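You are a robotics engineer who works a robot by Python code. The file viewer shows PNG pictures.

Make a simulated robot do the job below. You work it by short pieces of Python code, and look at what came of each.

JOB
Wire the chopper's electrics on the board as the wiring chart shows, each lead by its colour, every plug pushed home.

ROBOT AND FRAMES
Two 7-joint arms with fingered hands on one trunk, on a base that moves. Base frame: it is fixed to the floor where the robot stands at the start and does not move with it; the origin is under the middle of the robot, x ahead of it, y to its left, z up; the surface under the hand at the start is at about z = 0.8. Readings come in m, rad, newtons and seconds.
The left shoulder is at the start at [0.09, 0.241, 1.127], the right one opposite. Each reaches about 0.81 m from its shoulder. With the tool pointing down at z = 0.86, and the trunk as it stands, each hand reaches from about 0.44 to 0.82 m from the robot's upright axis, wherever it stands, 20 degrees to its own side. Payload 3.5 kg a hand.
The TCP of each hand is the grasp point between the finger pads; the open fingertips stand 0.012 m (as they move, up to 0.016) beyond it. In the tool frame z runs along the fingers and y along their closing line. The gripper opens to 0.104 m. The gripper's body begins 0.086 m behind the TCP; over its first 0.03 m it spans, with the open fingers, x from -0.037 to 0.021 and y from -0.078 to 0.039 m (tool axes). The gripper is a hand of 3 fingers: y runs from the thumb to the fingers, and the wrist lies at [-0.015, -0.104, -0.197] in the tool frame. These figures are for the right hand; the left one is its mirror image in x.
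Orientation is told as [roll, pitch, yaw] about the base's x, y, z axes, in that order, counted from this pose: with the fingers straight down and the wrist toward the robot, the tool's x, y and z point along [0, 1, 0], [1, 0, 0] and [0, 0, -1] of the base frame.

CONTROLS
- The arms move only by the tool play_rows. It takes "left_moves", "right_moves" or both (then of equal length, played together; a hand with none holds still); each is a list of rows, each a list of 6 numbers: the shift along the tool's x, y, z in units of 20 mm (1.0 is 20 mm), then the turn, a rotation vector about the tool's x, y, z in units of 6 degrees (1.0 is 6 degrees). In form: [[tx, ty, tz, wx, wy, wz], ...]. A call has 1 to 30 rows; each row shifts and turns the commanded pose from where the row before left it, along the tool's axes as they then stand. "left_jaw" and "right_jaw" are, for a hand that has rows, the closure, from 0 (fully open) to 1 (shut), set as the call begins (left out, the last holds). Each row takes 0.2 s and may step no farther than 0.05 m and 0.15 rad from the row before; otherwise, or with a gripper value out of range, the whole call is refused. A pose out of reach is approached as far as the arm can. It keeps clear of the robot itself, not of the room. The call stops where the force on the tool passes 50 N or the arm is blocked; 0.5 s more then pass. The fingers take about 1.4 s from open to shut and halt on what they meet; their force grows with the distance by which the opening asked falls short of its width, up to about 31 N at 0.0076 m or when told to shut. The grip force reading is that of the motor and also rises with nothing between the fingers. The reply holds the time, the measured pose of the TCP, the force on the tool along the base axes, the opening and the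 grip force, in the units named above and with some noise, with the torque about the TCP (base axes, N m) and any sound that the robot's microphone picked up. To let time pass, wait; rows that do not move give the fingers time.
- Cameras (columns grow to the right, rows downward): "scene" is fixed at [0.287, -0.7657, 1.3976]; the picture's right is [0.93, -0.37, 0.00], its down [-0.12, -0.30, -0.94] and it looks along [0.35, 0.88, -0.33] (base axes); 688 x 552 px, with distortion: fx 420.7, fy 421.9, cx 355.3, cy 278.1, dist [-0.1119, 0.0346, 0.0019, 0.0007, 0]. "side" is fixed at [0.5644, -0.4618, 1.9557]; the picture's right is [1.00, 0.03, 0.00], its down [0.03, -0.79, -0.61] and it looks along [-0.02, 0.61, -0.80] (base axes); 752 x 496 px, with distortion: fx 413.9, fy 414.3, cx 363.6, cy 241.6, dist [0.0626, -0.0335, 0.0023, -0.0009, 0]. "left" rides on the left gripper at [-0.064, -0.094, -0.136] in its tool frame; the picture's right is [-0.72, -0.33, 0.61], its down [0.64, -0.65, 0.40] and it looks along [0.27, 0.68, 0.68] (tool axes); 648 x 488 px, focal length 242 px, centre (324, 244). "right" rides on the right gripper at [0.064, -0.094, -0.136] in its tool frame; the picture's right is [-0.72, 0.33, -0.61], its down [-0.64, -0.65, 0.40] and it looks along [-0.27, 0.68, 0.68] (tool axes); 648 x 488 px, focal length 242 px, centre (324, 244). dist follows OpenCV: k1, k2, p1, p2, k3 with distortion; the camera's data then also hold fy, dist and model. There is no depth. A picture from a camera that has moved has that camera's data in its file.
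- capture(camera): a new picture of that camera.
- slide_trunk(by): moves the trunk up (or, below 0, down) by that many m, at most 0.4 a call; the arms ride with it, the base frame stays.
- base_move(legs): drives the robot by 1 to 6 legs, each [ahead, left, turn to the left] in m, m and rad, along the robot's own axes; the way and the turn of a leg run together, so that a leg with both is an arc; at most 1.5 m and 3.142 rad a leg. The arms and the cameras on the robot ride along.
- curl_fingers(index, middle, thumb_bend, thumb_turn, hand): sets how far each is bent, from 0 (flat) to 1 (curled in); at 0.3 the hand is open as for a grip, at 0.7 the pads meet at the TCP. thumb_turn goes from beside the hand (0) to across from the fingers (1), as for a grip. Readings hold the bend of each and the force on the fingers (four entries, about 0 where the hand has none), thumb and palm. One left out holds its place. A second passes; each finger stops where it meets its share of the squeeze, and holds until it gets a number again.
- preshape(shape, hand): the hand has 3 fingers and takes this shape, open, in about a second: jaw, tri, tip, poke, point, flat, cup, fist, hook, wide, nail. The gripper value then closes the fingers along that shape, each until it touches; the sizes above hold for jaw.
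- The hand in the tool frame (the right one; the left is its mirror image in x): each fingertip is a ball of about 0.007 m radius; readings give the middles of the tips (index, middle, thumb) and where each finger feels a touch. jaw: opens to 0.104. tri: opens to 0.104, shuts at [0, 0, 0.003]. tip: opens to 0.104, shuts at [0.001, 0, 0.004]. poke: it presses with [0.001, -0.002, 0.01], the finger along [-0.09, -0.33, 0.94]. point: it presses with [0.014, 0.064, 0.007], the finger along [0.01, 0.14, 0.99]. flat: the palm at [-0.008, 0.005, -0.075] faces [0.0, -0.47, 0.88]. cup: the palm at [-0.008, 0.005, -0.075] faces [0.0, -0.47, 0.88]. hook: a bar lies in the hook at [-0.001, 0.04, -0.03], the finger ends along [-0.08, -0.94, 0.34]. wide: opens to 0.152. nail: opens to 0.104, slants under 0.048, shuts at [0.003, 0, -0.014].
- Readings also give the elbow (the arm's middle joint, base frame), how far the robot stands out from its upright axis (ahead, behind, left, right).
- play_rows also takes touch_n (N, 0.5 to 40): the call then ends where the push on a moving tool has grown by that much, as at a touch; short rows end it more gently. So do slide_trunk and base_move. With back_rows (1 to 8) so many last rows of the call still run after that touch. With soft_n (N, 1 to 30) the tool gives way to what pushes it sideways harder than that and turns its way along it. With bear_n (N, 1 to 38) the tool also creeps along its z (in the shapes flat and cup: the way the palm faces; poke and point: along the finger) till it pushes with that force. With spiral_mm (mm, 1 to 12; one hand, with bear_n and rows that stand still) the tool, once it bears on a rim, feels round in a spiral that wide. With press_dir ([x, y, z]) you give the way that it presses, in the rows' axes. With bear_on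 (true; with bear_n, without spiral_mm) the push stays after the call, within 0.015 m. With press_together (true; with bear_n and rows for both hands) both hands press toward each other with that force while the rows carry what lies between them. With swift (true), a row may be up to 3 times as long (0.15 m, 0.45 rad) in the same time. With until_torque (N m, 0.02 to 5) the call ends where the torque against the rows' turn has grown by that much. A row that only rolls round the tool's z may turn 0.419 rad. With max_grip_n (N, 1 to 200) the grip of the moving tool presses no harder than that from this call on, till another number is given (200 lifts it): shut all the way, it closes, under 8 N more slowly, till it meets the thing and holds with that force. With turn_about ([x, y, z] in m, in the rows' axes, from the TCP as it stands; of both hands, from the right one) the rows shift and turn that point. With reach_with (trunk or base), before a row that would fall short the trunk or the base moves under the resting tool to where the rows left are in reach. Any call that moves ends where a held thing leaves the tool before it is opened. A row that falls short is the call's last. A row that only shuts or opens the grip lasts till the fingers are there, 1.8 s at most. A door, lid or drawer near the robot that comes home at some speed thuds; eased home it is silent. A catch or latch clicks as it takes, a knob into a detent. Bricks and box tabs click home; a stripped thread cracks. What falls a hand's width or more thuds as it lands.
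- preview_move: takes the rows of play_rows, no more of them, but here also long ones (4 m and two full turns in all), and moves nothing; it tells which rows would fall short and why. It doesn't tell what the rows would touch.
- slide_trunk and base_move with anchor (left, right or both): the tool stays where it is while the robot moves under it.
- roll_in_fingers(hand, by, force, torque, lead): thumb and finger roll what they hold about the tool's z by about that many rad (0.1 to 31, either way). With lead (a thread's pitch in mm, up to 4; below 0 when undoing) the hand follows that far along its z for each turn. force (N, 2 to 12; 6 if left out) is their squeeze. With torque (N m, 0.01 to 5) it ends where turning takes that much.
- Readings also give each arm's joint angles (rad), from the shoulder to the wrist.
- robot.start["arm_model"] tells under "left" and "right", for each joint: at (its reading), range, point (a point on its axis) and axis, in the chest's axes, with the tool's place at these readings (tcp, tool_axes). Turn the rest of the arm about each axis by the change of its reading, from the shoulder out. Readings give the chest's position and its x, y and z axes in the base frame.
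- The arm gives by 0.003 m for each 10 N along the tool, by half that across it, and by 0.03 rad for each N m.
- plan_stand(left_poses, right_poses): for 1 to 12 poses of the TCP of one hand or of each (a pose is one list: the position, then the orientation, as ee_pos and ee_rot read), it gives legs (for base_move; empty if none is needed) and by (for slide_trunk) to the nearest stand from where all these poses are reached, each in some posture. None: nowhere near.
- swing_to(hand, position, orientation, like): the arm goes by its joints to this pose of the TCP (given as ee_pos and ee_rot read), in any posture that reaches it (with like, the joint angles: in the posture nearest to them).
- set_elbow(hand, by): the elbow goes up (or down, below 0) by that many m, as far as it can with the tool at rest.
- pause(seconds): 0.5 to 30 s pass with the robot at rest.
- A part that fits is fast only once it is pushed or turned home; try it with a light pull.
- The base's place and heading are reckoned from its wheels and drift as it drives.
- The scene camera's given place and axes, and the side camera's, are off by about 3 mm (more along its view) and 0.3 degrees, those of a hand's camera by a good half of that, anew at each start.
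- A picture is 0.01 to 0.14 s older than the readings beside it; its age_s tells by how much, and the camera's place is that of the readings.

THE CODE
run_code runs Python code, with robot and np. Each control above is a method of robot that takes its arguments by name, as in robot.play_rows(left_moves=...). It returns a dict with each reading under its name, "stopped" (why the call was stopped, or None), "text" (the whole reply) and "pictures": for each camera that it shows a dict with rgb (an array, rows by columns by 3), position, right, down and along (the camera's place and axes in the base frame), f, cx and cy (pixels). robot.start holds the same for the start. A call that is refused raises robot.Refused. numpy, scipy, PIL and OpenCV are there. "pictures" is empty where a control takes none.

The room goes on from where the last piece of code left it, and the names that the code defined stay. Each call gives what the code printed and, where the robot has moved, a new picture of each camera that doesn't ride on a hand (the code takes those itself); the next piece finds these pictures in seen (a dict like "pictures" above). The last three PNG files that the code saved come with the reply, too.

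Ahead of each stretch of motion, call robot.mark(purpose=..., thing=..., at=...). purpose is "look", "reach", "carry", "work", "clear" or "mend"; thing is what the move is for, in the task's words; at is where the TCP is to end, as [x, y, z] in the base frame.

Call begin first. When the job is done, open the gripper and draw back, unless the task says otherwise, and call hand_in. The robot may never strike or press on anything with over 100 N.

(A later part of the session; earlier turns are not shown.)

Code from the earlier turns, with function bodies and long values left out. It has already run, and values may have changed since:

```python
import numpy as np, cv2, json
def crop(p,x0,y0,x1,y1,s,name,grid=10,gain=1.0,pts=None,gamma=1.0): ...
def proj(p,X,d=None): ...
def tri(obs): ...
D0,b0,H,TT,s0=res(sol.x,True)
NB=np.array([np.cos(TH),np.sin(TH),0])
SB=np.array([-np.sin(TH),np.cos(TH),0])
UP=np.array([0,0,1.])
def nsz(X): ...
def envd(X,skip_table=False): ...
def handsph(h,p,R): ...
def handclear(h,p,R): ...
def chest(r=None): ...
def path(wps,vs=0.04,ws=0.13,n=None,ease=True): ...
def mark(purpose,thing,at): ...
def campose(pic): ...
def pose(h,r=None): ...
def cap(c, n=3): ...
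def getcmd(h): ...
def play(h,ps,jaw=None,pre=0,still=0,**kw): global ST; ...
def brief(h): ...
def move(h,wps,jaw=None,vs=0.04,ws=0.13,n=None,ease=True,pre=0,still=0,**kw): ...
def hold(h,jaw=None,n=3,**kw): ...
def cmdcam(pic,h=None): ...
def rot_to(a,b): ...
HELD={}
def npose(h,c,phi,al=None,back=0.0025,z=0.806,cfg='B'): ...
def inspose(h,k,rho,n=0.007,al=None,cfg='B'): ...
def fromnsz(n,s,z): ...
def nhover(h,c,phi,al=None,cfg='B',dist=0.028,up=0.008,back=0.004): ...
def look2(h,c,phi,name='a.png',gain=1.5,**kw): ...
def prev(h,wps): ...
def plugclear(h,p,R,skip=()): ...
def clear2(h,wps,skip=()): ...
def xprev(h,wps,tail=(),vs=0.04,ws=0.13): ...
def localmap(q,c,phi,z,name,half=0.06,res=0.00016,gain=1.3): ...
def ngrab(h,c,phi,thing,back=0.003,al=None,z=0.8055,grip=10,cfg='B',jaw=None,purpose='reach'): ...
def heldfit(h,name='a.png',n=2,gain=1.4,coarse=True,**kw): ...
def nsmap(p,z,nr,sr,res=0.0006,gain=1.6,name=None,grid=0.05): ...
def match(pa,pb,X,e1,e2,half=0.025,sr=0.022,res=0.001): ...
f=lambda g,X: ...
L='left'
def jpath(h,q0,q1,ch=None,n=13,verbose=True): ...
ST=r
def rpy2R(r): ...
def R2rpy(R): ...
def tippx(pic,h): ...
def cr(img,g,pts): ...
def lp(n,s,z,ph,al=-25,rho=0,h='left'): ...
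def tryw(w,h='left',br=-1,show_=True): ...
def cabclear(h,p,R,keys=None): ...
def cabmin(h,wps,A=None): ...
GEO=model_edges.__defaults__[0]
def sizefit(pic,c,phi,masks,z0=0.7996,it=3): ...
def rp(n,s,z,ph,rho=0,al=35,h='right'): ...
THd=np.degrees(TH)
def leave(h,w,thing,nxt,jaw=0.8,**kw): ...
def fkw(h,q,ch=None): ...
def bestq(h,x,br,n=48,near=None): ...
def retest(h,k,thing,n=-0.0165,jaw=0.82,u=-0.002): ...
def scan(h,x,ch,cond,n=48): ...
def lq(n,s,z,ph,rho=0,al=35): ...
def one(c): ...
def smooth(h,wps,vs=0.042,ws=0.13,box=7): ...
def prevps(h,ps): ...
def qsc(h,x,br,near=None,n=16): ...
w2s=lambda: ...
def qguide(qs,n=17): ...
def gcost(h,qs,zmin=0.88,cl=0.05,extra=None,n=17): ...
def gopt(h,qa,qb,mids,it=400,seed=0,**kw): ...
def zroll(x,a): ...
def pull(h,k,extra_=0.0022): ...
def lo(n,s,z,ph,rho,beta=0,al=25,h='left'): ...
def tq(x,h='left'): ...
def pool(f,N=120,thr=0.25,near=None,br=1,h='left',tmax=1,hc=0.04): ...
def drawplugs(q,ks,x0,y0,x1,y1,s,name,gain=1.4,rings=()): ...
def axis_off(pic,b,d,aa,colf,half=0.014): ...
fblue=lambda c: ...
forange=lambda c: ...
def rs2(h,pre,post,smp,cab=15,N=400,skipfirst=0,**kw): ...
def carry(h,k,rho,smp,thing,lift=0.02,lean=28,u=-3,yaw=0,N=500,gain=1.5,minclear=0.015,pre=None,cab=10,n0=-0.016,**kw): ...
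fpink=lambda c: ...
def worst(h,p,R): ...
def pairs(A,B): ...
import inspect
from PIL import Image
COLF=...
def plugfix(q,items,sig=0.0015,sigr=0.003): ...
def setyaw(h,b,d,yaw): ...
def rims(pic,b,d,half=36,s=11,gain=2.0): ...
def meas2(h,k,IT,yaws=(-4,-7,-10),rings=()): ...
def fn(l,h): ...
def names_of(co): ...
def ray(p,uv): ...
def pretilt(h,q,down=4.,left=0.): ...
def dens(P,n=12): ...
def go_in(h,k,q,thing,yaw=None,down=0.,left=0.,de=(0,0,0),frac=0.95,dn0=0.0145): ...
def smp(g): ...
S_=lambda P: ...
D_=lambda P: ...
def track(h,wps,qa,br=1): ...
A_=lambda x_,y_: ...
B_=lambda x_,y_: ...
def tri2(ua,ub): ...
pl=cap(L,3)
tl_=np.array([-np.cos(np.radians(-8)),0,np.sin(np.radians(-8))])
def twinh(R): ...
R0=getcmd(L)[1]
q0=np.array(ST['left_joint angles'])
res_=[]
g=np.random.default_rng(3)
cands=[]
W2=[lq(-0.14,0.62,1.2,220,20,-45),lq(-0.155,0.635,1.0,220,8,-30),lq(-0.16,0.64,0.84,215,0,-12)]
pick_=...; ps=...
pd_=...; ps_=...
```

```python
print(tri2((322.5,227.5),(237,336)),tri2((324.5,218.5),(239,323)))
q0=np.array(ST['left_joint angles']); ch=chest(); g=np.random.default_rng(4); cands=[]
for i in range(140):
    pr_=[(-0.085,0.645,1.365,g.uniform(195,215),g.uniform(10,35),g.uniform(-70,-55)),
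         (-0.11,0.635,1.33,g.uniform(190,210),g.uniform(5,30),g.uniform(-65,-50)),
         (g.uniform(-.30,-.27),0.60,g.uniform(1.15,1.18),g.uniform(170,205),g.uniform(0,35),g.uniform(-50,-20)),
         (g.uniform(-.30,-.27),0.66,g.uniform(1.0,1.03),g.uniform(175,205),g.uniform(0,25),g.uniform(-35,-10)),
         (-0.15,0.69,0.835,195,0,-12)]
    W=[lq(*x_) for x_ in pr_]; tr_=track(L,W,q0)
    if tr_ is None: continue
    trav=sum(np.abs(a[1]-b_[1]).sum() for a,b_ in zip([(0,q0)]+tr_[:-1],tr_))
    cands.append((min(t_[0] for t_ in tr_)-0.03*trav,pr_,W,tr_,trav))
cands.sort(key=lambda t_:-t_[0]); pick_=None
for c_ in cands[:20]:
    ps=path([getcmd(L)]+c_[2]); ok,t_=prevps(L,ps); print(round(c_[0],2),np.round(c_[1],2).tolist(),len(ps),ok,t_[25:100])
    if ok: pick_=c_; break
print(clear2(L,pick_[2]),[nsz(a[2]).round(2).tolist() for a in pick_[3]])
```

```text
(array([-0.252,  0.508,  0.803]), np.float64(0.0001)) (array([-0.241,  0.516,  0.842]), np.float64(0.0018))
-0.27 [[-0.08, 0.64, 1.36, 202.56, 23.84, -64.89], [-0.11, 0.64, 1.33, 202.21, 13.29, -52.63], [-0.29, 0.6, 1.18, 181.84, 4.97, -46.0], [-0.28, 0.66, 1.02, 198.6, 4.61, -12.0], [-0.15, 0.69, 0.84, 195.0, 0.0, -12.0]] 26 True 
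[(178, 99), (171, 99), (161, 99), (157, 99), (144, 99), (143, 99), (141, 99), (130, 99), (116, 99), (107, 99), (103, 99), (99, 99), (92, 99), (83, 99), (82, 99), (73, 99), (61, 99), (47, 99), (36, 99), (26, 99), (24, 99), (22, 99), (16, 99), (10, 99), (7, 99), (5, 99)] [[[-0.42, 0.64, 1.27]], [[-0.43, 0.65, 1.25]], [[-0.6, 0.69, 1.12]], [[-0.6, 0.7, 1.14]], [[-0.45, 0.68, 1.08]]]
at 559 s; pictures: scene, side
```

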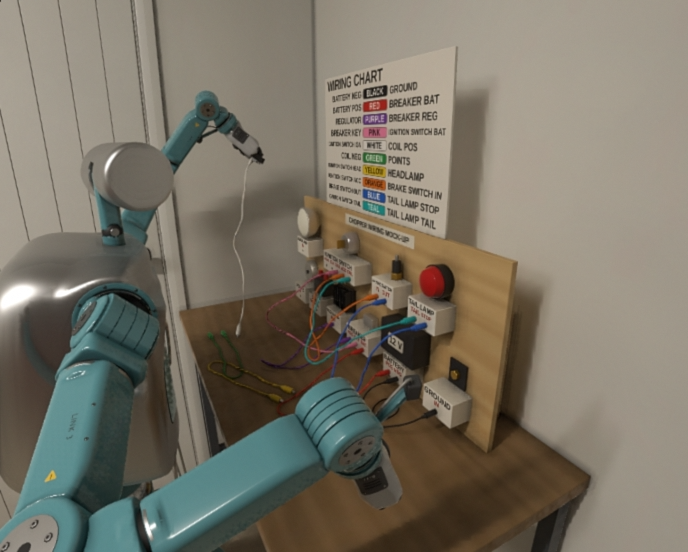

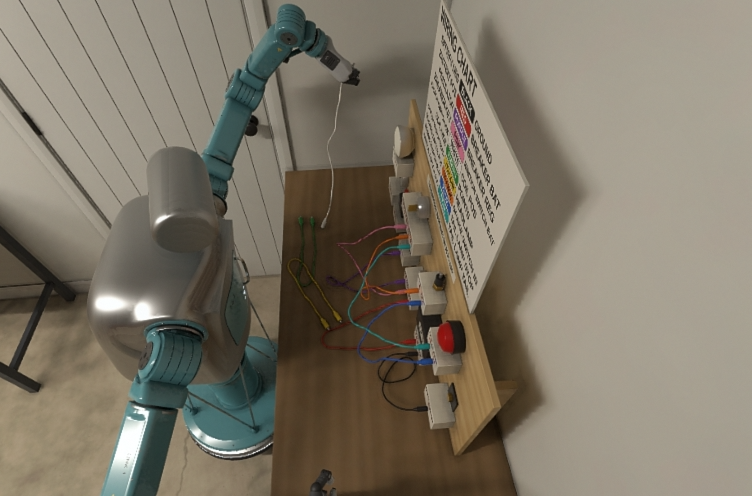

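```python
Wa=[lq(-0.075,0.605,1.363,203,24,-64)]; ps=path([getcmd(L)]+Wa,n=10); print(prevps(L,ps),handclear(L,*Wa[0]))
mark('carry','white lead',fromnsz(-0.15,0.66,0.806)); r=play(L,ps,max_grip_n=12); brief(L)
pd_=cap('side',1); ps_=cap('scene',1); crop(pd_,280,40,420,260,4,'a.png',gain=1.5,grid=20); crop(ps_,190,120,330,360,4,'b.png',gain=1.5,grid=20)
```

```text
(True, 'every row is in reach') 0.13262469665972965
t 561.6 left pos [0.5619, 0.6014, 1.3586] F(n,s,z) [-0.4 -0.4  0.2] w 0.0065 gf 12.4 touch [[-1.8, 4.0, -11.8], None, [-2.7, -8.2, -13.3]] []
at 562 s; pictures: scene, side, a.png, b.png
```

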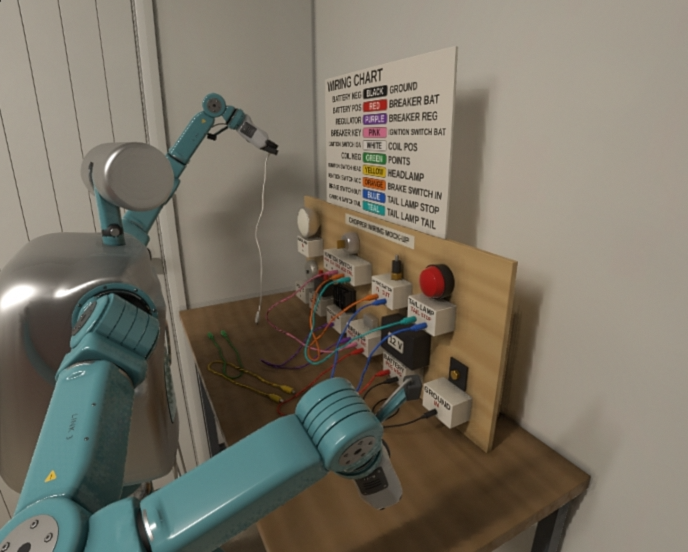

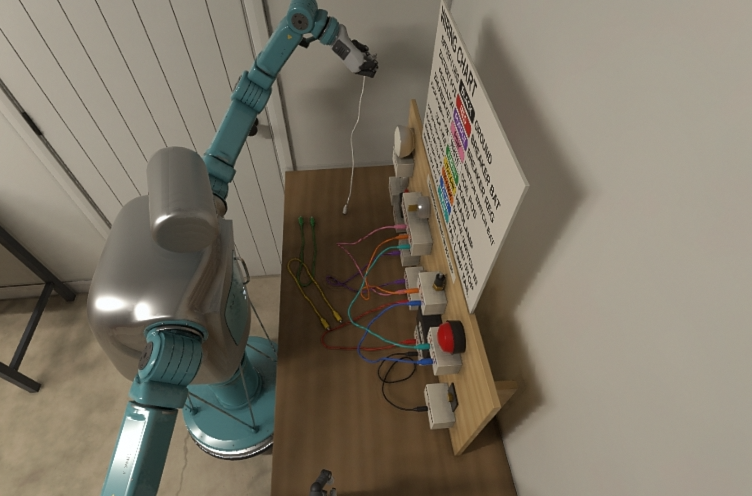

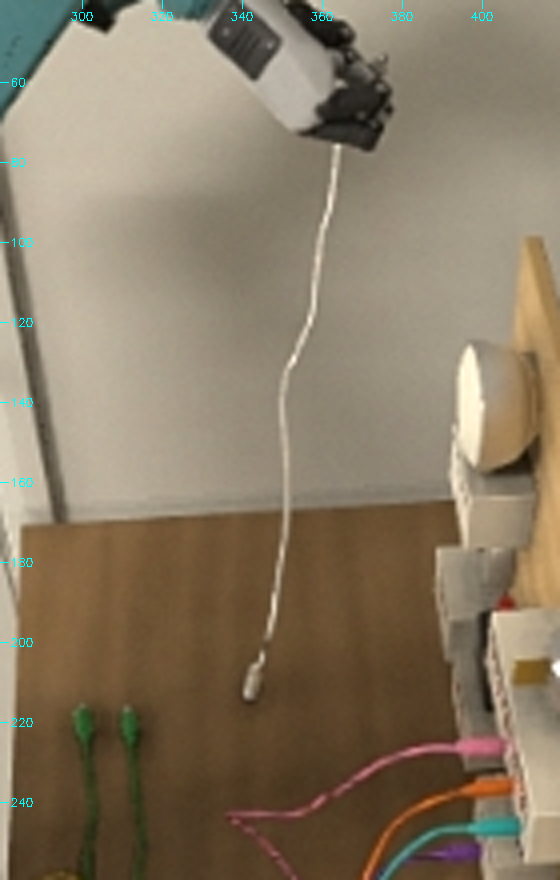

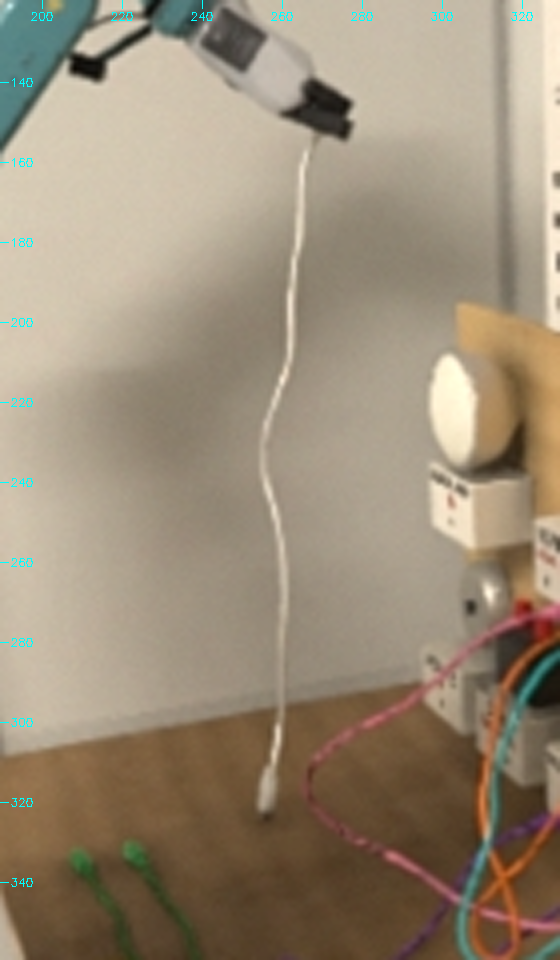

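```python
print(tri2((342,214),(255.5,324)))
q0=np.array(ST['left_joint angles']); ch=chest(); g=np.random.default_rng(5); cands=[]
for i in range(140):
    pr_=[(-0.055,0.612,1.366,200,22,-66),
         (-0.17,0.60,1.345,g.uniform(185,200),g.uniform(10,25),g.uniform(-68,-55)),
         (g.uniform(-.31,-.29),0.575,1.27,g.uniform(170,200),g.uniform(0,30),g.uniform(-62,-40)),
         (g.uniform(-.32,-.29),0.60,g.uniform(1.08,1.12),g.uniform(170,200),g.uniform(0,30),g.uniform(-45,-15)),
         (-0.25,0.645,0.94,g.uniform(180,200),g.uniform(0,15),g.uniform(-30,-10)),
         (-0.15,0.66,0.835,195,0,-14)]
    W=[lq(*x_) for x_ in pr_]; tr_=track(L,W,q0)
    if tr_ is None: continue
    trav=sum(np.abs(a[1]-b_[1]).sum() for a,b_ in zip([(0,q0)]+tr_[:-1],tr_))
    cands.append((min(t_[0] for t_ in tr_)-0.03*trav,pr_,W,tr_,trav))
cands.sort(key=lambda t_:-t_[0]); pick_=None
for c_ in cands[:20]:
    ps=path([getcmd(L)]+c_[2],vs=0.036); ok,t_=prevps(L,ps); print(round(c_[0],2),np.round(c_[1],2).tolist(),len(ps),ok,t_[25:100])
    if ok and len(ps)<=31: pick_=c_; break
cl=clear2(L,pick_[2]); print(cl,[nsz(a[2]).round(2).tolist() for a in pick_[3]])
if min(x_[0] for x_ in cl)>15:
    r=play(L,ps,max_grip_n=12); brief(L); print(ST['left_joint angles'],nsz(ST['left_elbow']))
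    pd_=cap('side',2); ps_=cap('scene',2); nsmap(pd_,0.806,(-0.42,0.02),(0.3,0.84),res=0.0007,name='a.png'); crop(ps_,170,230,340,390,5,'b.png',gain=1.5,grid=20)
    pl=cap(L,3); Image.fromarray(np.clip(pl['rgb']*1.2,0,255).astype(np.uint8)).resize((1296,976),Image.LANCZOS).save('c.png')
```

```text
(array([-0.178,  0.563,  0.805]), np.float64(0.0031))
-0.13 [[-0.06, 0.61, 1.37, 200.0, 22.0, -66.0], [-0.17, 0.6, 1.34, 195.19, 23.57, -64.01], [-0.3, 0.57, 1.27, 184.45, 5.35, -59.95], [-0.3, 0.6, 1.09, 171.42, 10.35, -39.62], [-0.25, 0.64, 0.94, 185.0, 3.01, -17.31], [-0.15, 0.66, 0.84, 195.0, 0.0, -14.0]] 25 True 
[(132, 99), (122, 99), (137, 99), (161, 99), (150, 99), (144, 99), (142, 99), (135, 99), (125, 99), (111, 99), (103, 99), (96, 99), (89, 99), (80, 99), (59, 99), (48, 99), (50, 99), (48, 99), (50, 99), (44, 99), (39, 99), (37, 99), (30, 99)] [[[-0.39, 0.62, 1.26]], [[-0.45, 0.67, 1.23]], [[-0.6, 0.69, 1.15]], [[-0.64, 0.68, 1.14]], [[-0.57, 0.7, 1.17]], [[-0.47, 0.68, 1.07]]]
t 567.8 left pos [0.4785, 0.64, 0.8192] F(n,s,z) [ 0.1 -0.  -0.7] w 0.0064 gf 12.0 touch [[-1.9, 4.3, -11.4], None, [-1.7, -8.3, -11.5]] []
[1.913, 1.337, -2.171, 1.22, -0.602, 1.002, 1.196] [[-0.44626868  0.68427285  1.124     ]]
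at 568 s; pictures: scene, side, a.png, b.png, c.png
```

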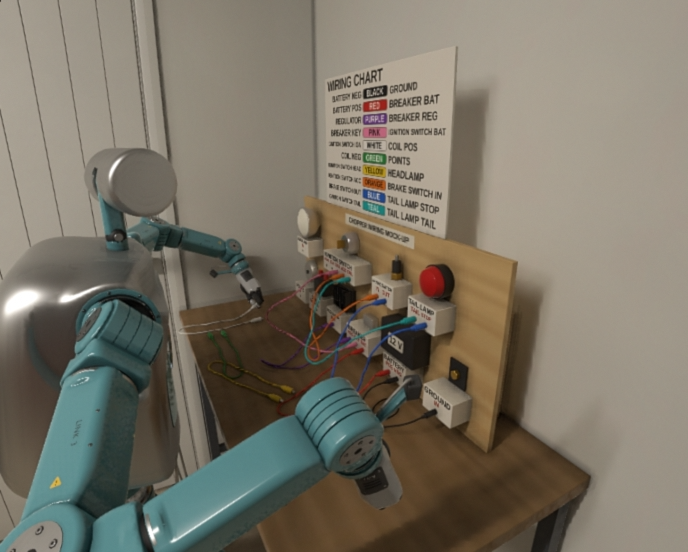

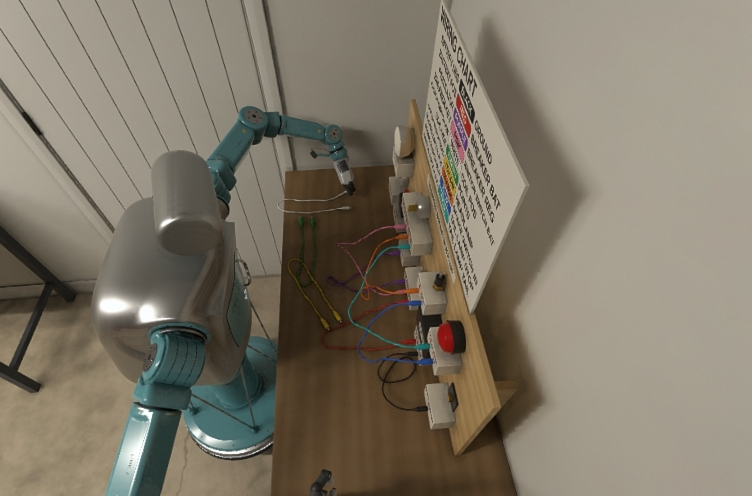

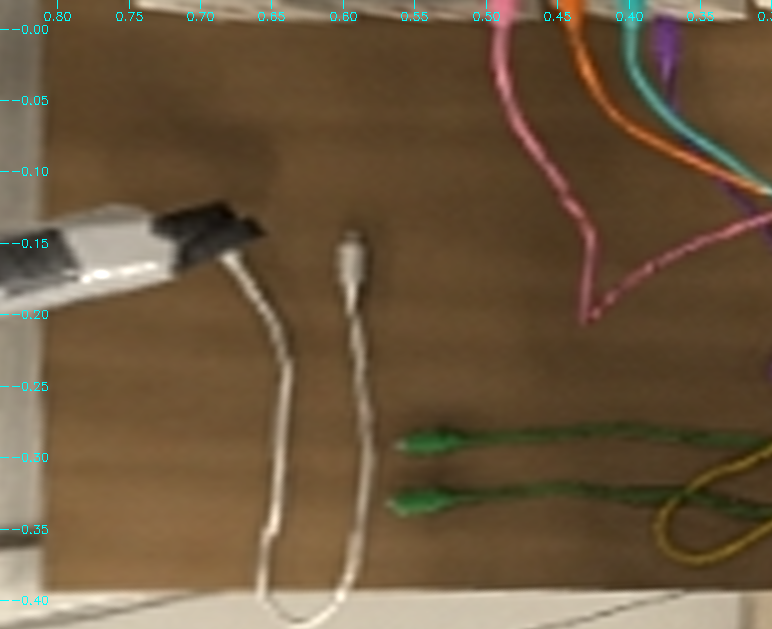

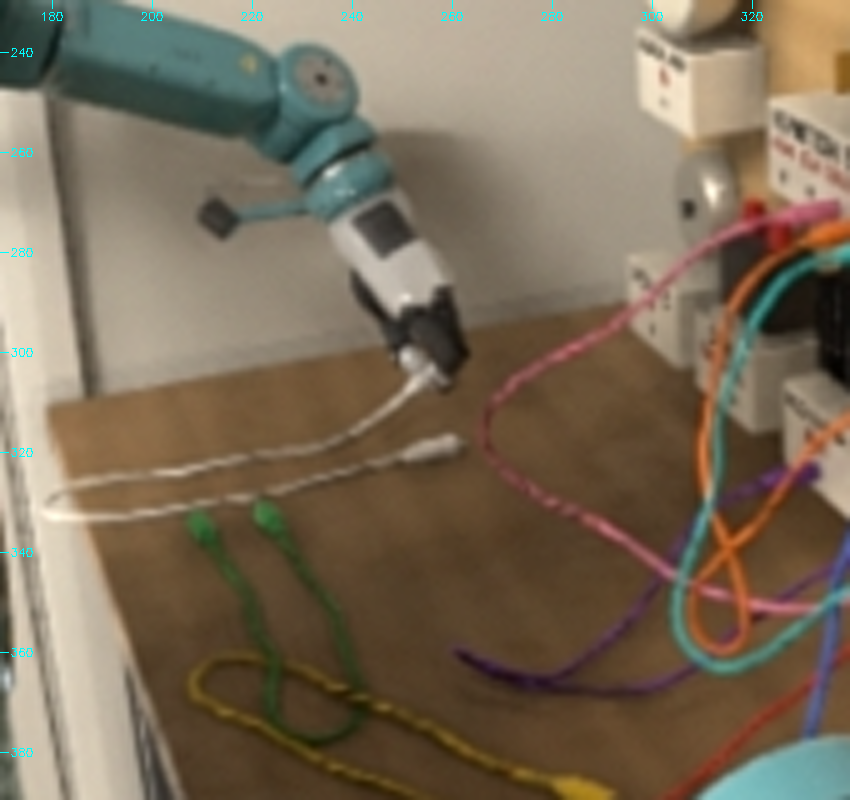

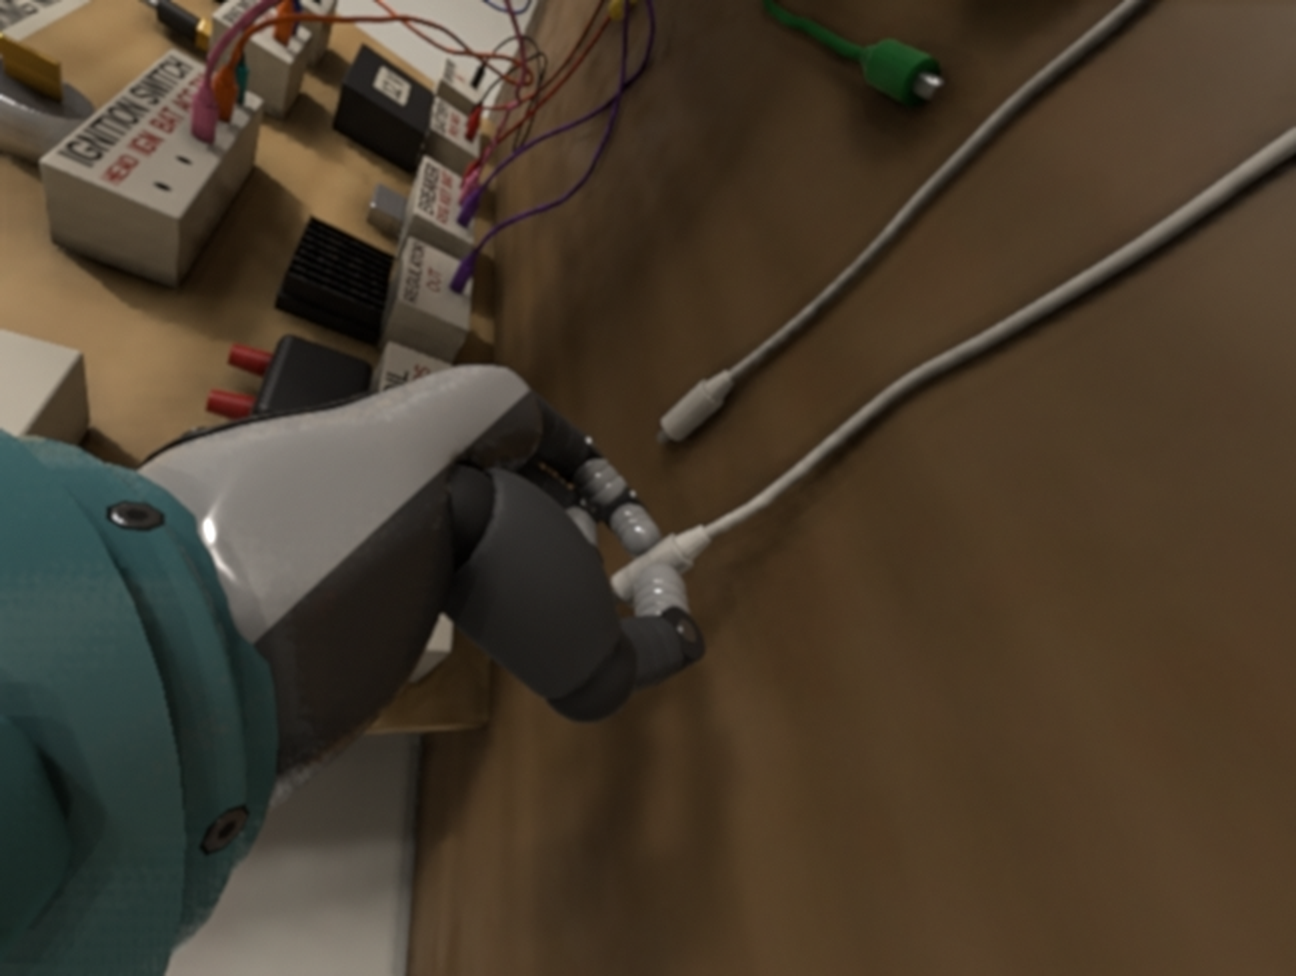

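```python
GEO['RB']=0.0066; cB=fromnsz(-0.163,0.595,0)[:2]; cB,phB,q=look2(L,cB,2+THd,gain=1.3); print(nsz(np.r_[cB[:2],0.8]),phB-THd)
g_=lq(-0.14,0.662,0.8075,194,0,-6); print(worst(L,*g_)[:1],np.sort(envd(handsph(L,*g_)[0],True)-handsph(L,*g_)[1])[:2],prev(L,[g_])[1])
r=move(L,[g_],n=3,max_grip_n=12)
al=np.radians(28); Hv=nhover(L,cB,phB,al,up=0.012); G_=npose(L,cB,phB,al,0.004,0.8048)
def smp(g):
    return [lq(g.uniform(-.2,-.15),g.uniform(.62,.68),g.uniform(.87,.93),g.uniform(130,160),g.uniform(0,30),g.uniform(-20,0)),
            lq(g.uniform(-.22,-.15),g.uniform(.58,.66),g.uniform(.87,.95),g.uniform(55,90),g.uniform(0,40),g.uniform(-5,25))]
w=rs2(L,[(g_[0]+0.03*UP,g_[1])],[Hv],smp,cab=15,N=200,minclear=0.012,tail=[G_])
if w: print(clear2(L,w),xprev(L,w,tail=[G_]))
```

```text
plug [0.4621 0.5639 0.8063] phi 6.1 pitch -0.1 n 69 mad 0.11
[[-0.16620496  0.59026732  0.8       ]] -0.555257350537179
[(12, 2.8, [-0.135, 0.636, 0.81])] [0.0279916  0.06319454] every row is in reach
t 569.0 left pos [0.4847, 0.641, 0.7964] F(n,s,z) [-2.   0.8  6.5] w 0.0064 gf 11.8 touch [[-2.2, 4.9, -11.1], None, [-2.1, -7.5, -11.7]] []
60 keep off the loops
try 1 rows 29 [([-0.149, 0.626, 0.879], [162.0, 5.0]), ([-0.158, 0.579, 0.863], [78.0, 31.0])]
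[(2, 99), (18, 99), (27, 99), (32, 99), (41, 99), (52, 99), (63, 99), (77, 99), (83, 99), (80, 99), (77, 99), (74, 99), (71, 99), (68, 99), (64, 99), (61, 99), (59, 99), (57, 99), (55, 99), (53, 99), (52, 99), (50, 99), (48, 99), (47, 99), (45, 99), (44, 99), (42, 99), (40, 99), (39, 99), (37, 99)] (True, 'every row is in reach', 29)
at 569 s; pictures: scene, side, a.png
```

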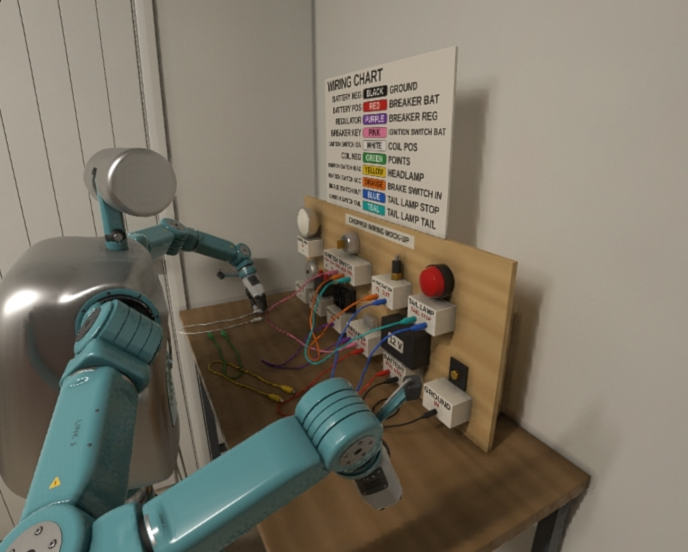

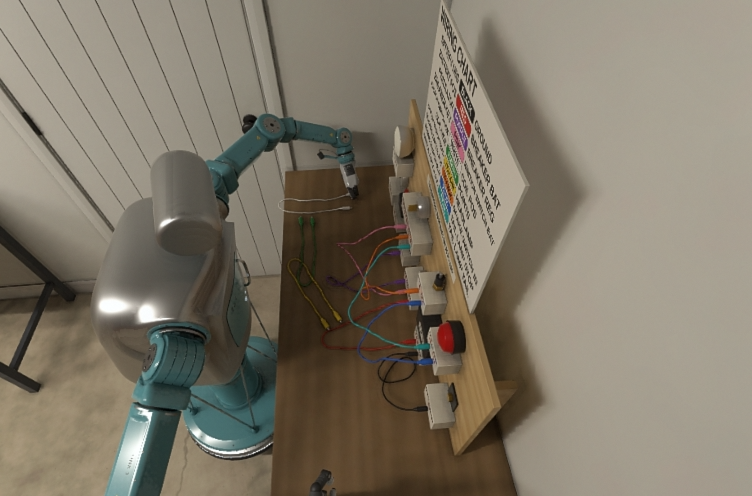

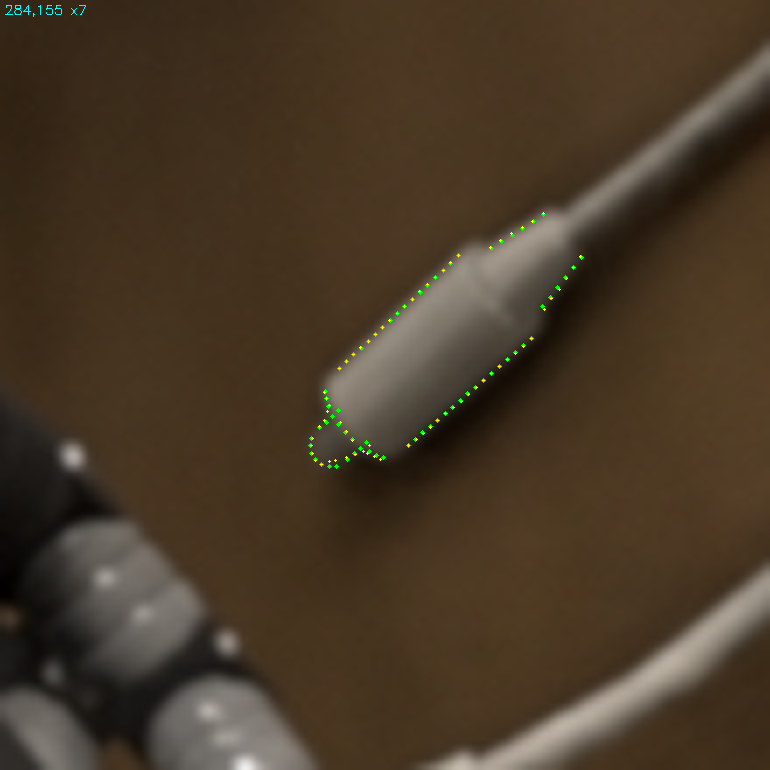

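```python
for k,rhos in(('c_pos',(20,30,42)),('i_ign',(45,60,72)),('c_neg',(25,35,45)),('points',(0,20,35))):
    for al in(20,27,34):
        print(k,al,' | '.join('%d: %.2f hc %.0f pc %.0f cab %d'%(rho,qsc(L,P_,1,n=12)[0],handclear(L,*P_)*1e3,min(99,plugclear(L,*P_)*1e3),min(cabclear(L,*P_).values())) for rho in rhos for P_ in[inspose(L,k,rho,al=np.radians(al))]))
```

```text
c_pos 20 20: 0.33 hc -5 pc 77 cab 65 | 30: 0.43 hc 7 pc 84 cab 93 | 42: 0.33 hc 7 pc 89 cab 98
c_pos 27 20: 0.48 hc 0 pc 80 cab 60 | 30: 0.55 hc 7 pc 84 cab 92 | 42: 0.50 hc 7 pc 89 cab 98
c_pos 34 20: 0.50 hc 8 pc 80 cab 54 | 30: 0.64 hc 8 pc 83 cab 84 | 42: 0.66 hc 8 pc 89 cab 98
i_ign 20 45: 0.55 hc 7 pc 14 cab 26 | 60: 0.60 hc 7 pc 20 cab 31 | 72: 0.42 hc 6 pc 24 cab 35
i_ign 27 45: 0.59 hc 7 pc 14 cab 25 | 60: 0.76 hc 7 pc 20 cab 31 | 72: 0.60 hc 6 pc 24 cab 35
i_ign 34 45: 0.60 hc 8 pc 14 cab 25 | 60: 0.82 hc 7 pc 19 cab 31 | 72: 0.78 hc 7 pc 24 cab 34
c_neg 20 25: 0.39 hc 7 pc 99 cab 117 | 35: 0.32 hc -7 pc 99 cab 131 | 45: 0.31 hc -27 pc 99 cab 135
c_neg 27 25: 0.55 hc 7 pc 99 cab 111 | 35: 0.48 hc -2 pc 99 cab 130 | 45: 0.47 hc -11 pc 99 cab 134
c_neg 34 25: 0.60 hc 8 pc 99 cab 103 | 35: 0.63 hc 8 pc 99 cab 130 | 45: 0.61 hc 6 pc 99 cab 134
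points 20 0: 0.33 hc -9 pc 99 cab 139 | 20: 0.31 hc -26 pc 99 cab 204 | 35: 0.31 hc -27 pc 99 cab 236
points 27 0: 0.41 hc 2 pc 99 cab 136 | 20: 0.47 hc -11 pc 99 cab 199 | 35: 0.47 hc -11 pc 99 cab 236
points 34 0: 0.29 hc 8 pc 99 cab 131 | 20: 0.61 hc 6 pc 99 cab 190 | 35: 0.58 hc 6 pc 99 cab 234
at 569 s; pictures: none, as the robot has not moved
```

```python
al=np.radians(34); Hv=nhover(L,cB,phB,al,up=0.012); G_=npose(L,cB,phB,al,0.004,0.8048)
w=rs2(L,[(g_[0]+0.03*UP,g_[1])],[Hv],smp,cab=15,N=200,minclear=0.012,tail=[G_])
if w:
    print(min(x_[0] for x_ in clear2(L,w)[2:])); ps=path([getcmd(L)]+w,ws=0.135); print(len(ps))
    mark('clear','white lead',w[0][0]); hold(L,0.80,1,max_grip_n=10); mark('reach','white lead',Hv[0]); r=play(L,ps); brief(L); print(ST['left_joint angles'])
    cB,phB,q=look2(L,cB,phB,gain=1.3); print(nsz(np.r_[cB[:2],0.8]),phB-THd); localmap(q,cB,phB,0.806,'b.png',half=0.09,res=0.00024)
```

```text
60 keep off the loops
try 1 rows 29 [([-0.184, 0.633, 0.86], [130.0, 22.0]), ([-0.188, 0.611, 0.891], [79.0, 32.0])]
30
29
t 571.6 left pos [0.4855, 0.6408, 0.7969] F(n,s,z) [ 0.3  0.2 -0.2] w 0.021 gf 0.0 touch None []
t 577.7 left pos [0.4501, 0.5664, 0.8272] F(n,s,z) [0.4 0.5 0.4] w 0.0212 gf 0.1 touch None []
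[1.778, 1.353, -2.168, 2.272, -2.749, 1.525, -0.166]
plug [0.4631 0.5649 0.8062] phi 7.5 pitch -0.0 n 50 mad 0.14
[[-0.16503661  0.59113808  0.8       ]] 0.8370590744425028
at 578 s; pictures: scene, side, a.png, b.png
```

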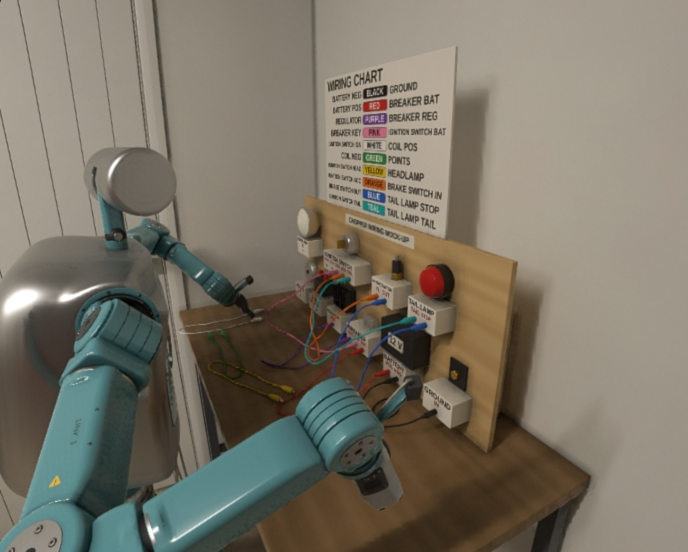

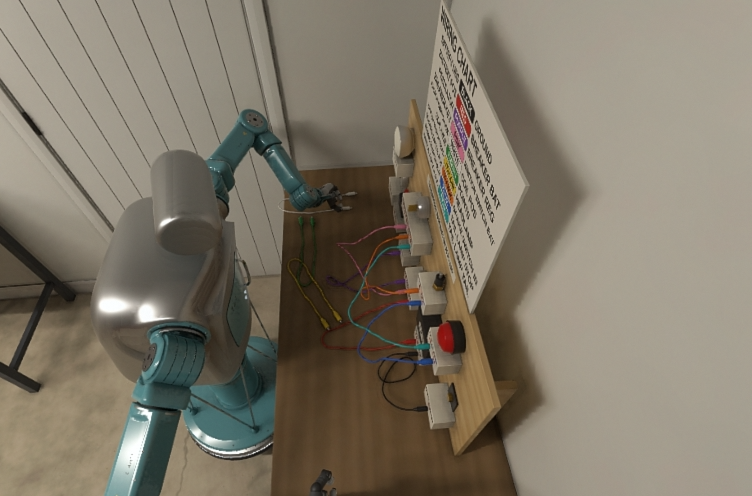

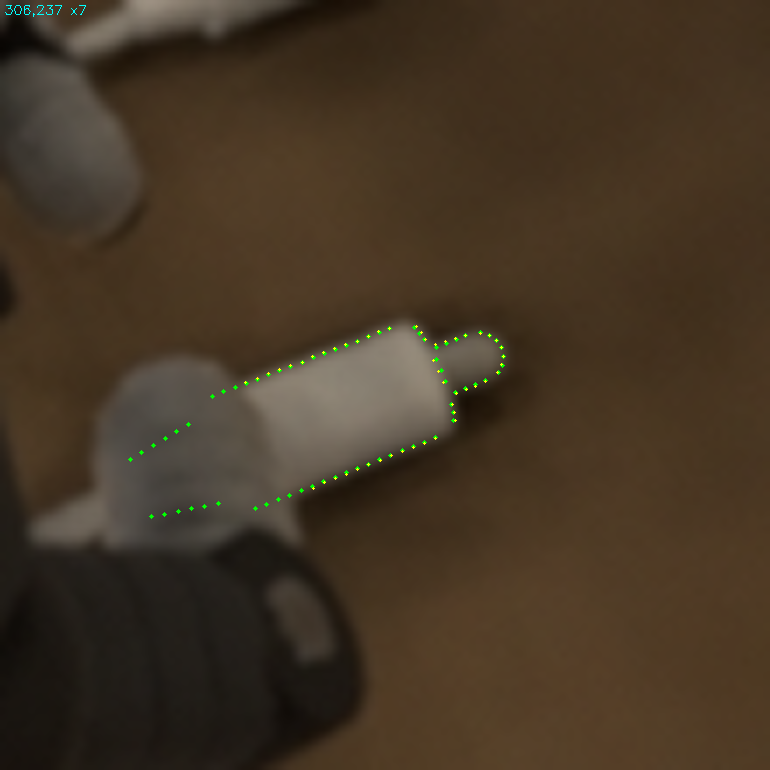

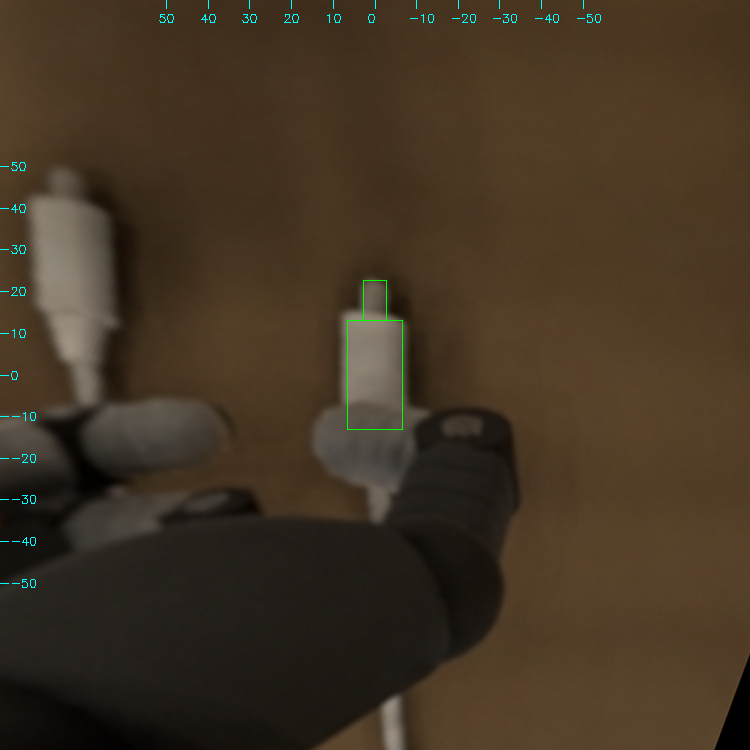

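```python
r=ngrab(L,cB,phB,'white lead',back=0.004,z=0.805,al=np.radians(35))
if r: b,d=heldfit(L,gain=1.3); print(ST['left_joint angles'])
```

```text
t 579.1 left pos [0.4675, 0.568, 0.7943] F(n,s,z) [0.2 0.6 4.6] w 0.0213 gf 0.0 touch [[3.6, 21.3, -7.7], [12.0, 0.9, -23.8], None] []
   ff [2.6, 1.4, 0.0, 0.1, 0.1, 0.0] pinch z 0.8075
t 580.7 left pos [0.4672, 0.5672, 0.7942] F(n,s,z) [-0.4 -0.2  2.5] w 0.0084 gf 10.1 touch [[-3.6, 5.8, -13.6], None, [-2.2, -8.7, -13.0]] []
   ff [8.4, 0.0, 0.0, 0.0, 8.5, 0.0] tips [[-4.5, 10.4, -14.6], [-2.1, -13.5, -15.6]]
ball [-25.   -1.8  -1. ] yaw 0.3 (prior -3.0) pitch 3.2 lever 25.6 u -0.4 dy -0.4 n 54 mad 0.18 
[1.682, 1.244, -2.173, 2.152, -2.786, 1.484, -0.051]
at 581 s; pictures: scene, side, a.png
```

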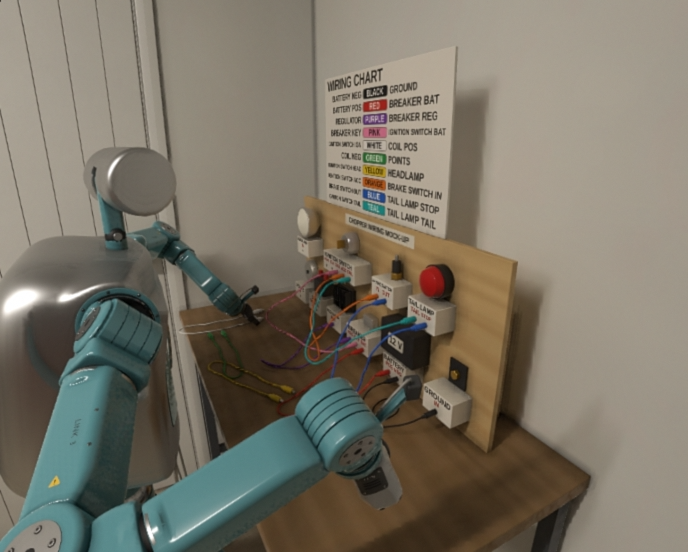

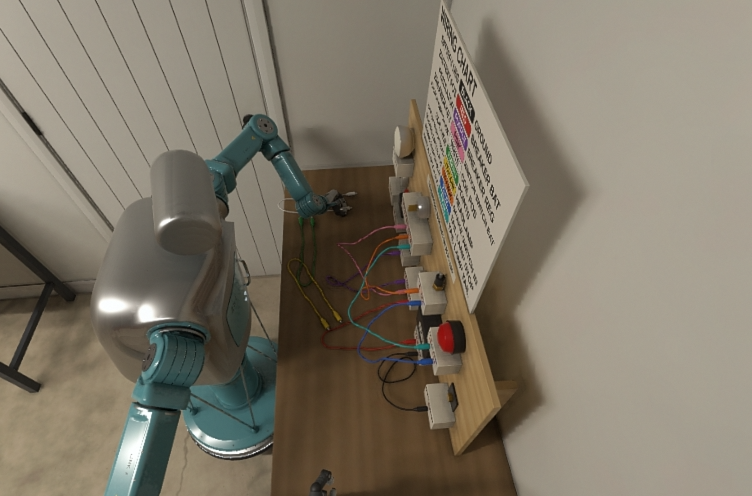

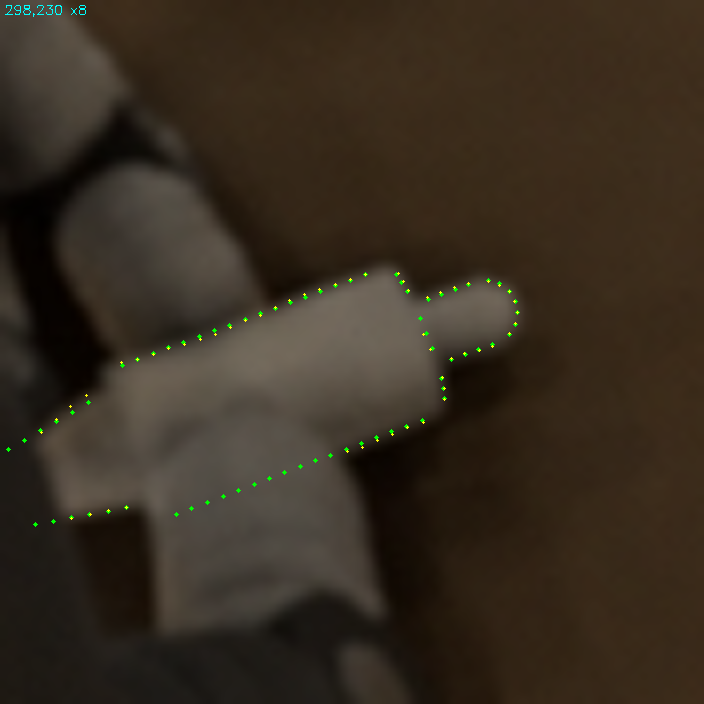

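```python
def smp(g): return [lq(g.uniform(-.14,-.11),g.uniform(.5,.54),g.uniform(.85,.87),g.uniform(-8,5),g.uniform(12,26),33)]
m_=carry(L,'c_pos',32,smp,'white lead',lean=31,cab=15,n0=-0.018,u=-1.5,gain=1.3)
def yawcheck(h,k,q,yaws=(6,2,-2,-6),gain=1.4,name='b.png'):
    b,d=HELD[h]; p,Rt=campose(q); ims=[]
    for yw in yaws:
        bb,dd=setyaw(h,b,d,yw); print(yw,((nsz(p+Rt@bb)-nsz(H[k]))[0]*1e3).round(1),np.degrees(np.array([SB,UP])@Rt@dd).round(1)); ims.append(rims(q,bb,dd,s=8,gain=gain))
    Image.fromarray(np.vstack([np.hstack(ims[:2]),np.hstack(ims[2:])])).save(name)
if m_: e,q,o=m_; yawcheck(L,'c_pos',q)
```

```text
at home: hc 9.7 pc 85.3 {'pink': 96, 'purple': 94, 'blue': 345, 'orange': 140, 'teal': 176} start {'pink': 121, 'purple': 201, 'blue': 416, 'orange': 228, 'teal': 263} post {'pink': 95, 'purple': 93, 'blue': 355, 'orange': 155, 'teal': 194}
60 keep off the loops
try 1 rows 8 [([-0.109, 0.53, 0.84], [5.0, 16.0])]
clear 34 85 cables 92
t 582.8 left pos [0.6079, 0.4447, 0.8501] F(n,s,z) [-0.4  0.3 -0.2] w 0.0068 gf 4.2 touch [[-3.8, 4.5, -12.6], None, [-1.9, -7.5, -13.3]] []
[1.815, 0.974, -1.899, 1.806, -2.07, 1.138, -0.26]
holes {'points': [0.6, 0.4], 'c_neg': [0.1, -0.2], 'c_pos': [-0.1, 0.1]} true-cmd [0.6 3.7 0.9]
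ball [-23.9  -2.4   0.9] yaw -1.7 (prior -2.1) pitch -1.1 lever 25.4 u -2.1 dy -0.1 n 53 mad 0.17 
ball-hole [-15.3   3.    1.3] axis s,z deg [-1.9 -0.1]
6 [-13.8   3.2  -5.2] [ -1.4 -13.6]
2 [-14.6   3.1  -1.7] [-1.7 -6.6]
-2 [-15.3   3.    1.6] [-1.9  0.5]
-6 [-16.    3.    4.7] [-2.1  7.7]
at 583 s; pictures: scene, side, a.png, b.png
```

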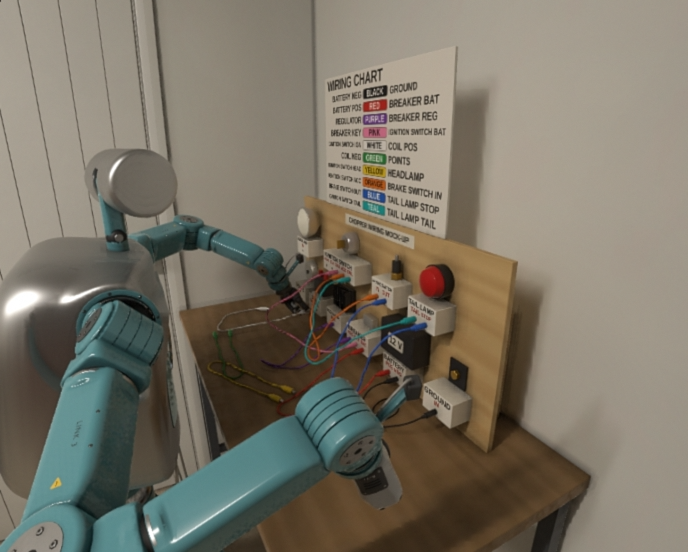

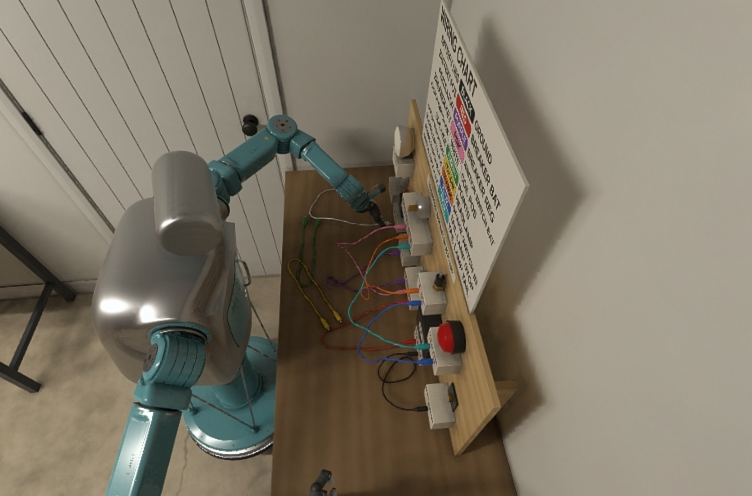

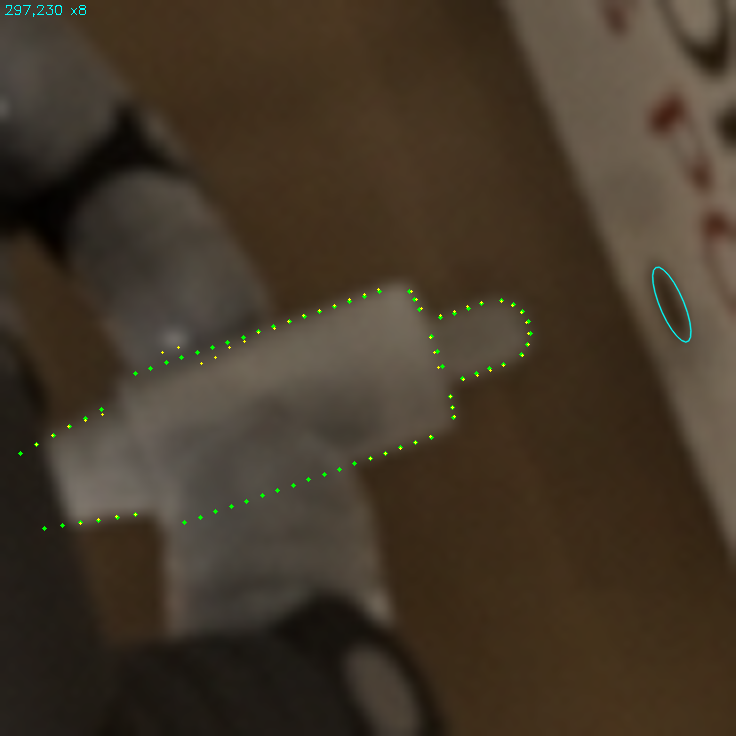

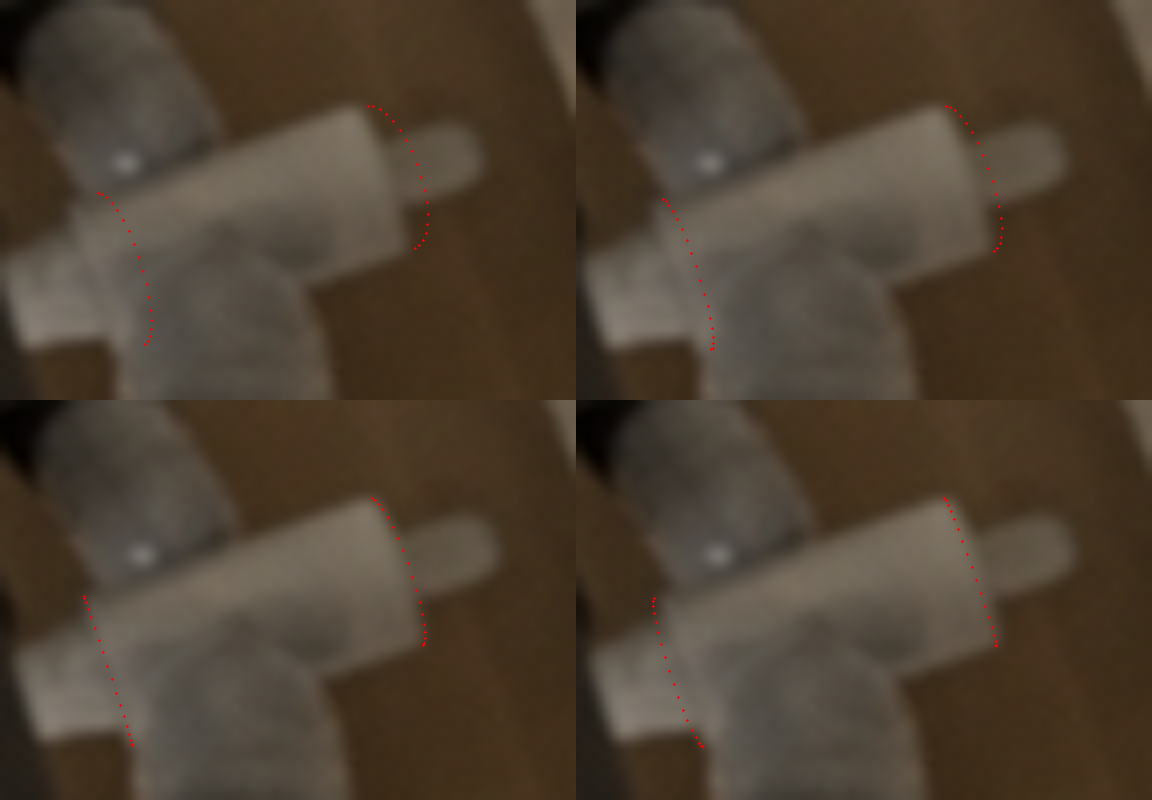

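```python
print('read-cmd',((nsz(pose(L)[0])-nsz(getcmd(L)[0]))[0]*1e3).round(1),[((nsz(cap(L,1)['position'])-nsz(cmdcam(q)['position']))[0]*1e3).round(1) for i in range(3)])
print(nsz(q['position'])-nsz(H['c_pos']),{k:proj(q,H[k])[0].round(0) for k in('reg','k_reg','points','c_neg')})
off,nrm=axis_off(q,H['reg'],-NB,[0.004,0.008,0.012,0.016,0.02],COLF['purple'],half=0.011); print(off*1e3,nrm@SB,nrm[2])
drawplugs(q,['reg','k_reg'],260,60,500,488,3,'a.png',rings=['c_pos','c_neg','points'])
```

```text
read-cmd [-0.1  2.2  1.8] [array([0. , 2.7, 1.8]), array([0. , 2.7, 1.8]), array([0. , 2.7, 1.8])]
[[-0.05134653 -0.00103776  0.16691615]] {'reg': array([460., 455.]), 'k_reg': array([557., 682.]), 'points': array([311., 105.]), 'c_neg': array([361., 222.])}
[0.77010746 0.62450973 0.59258751 0.71011448 0.81794591] -0.809560406538357 0.5870365816245612
at 583 s; pictures: a.png
```

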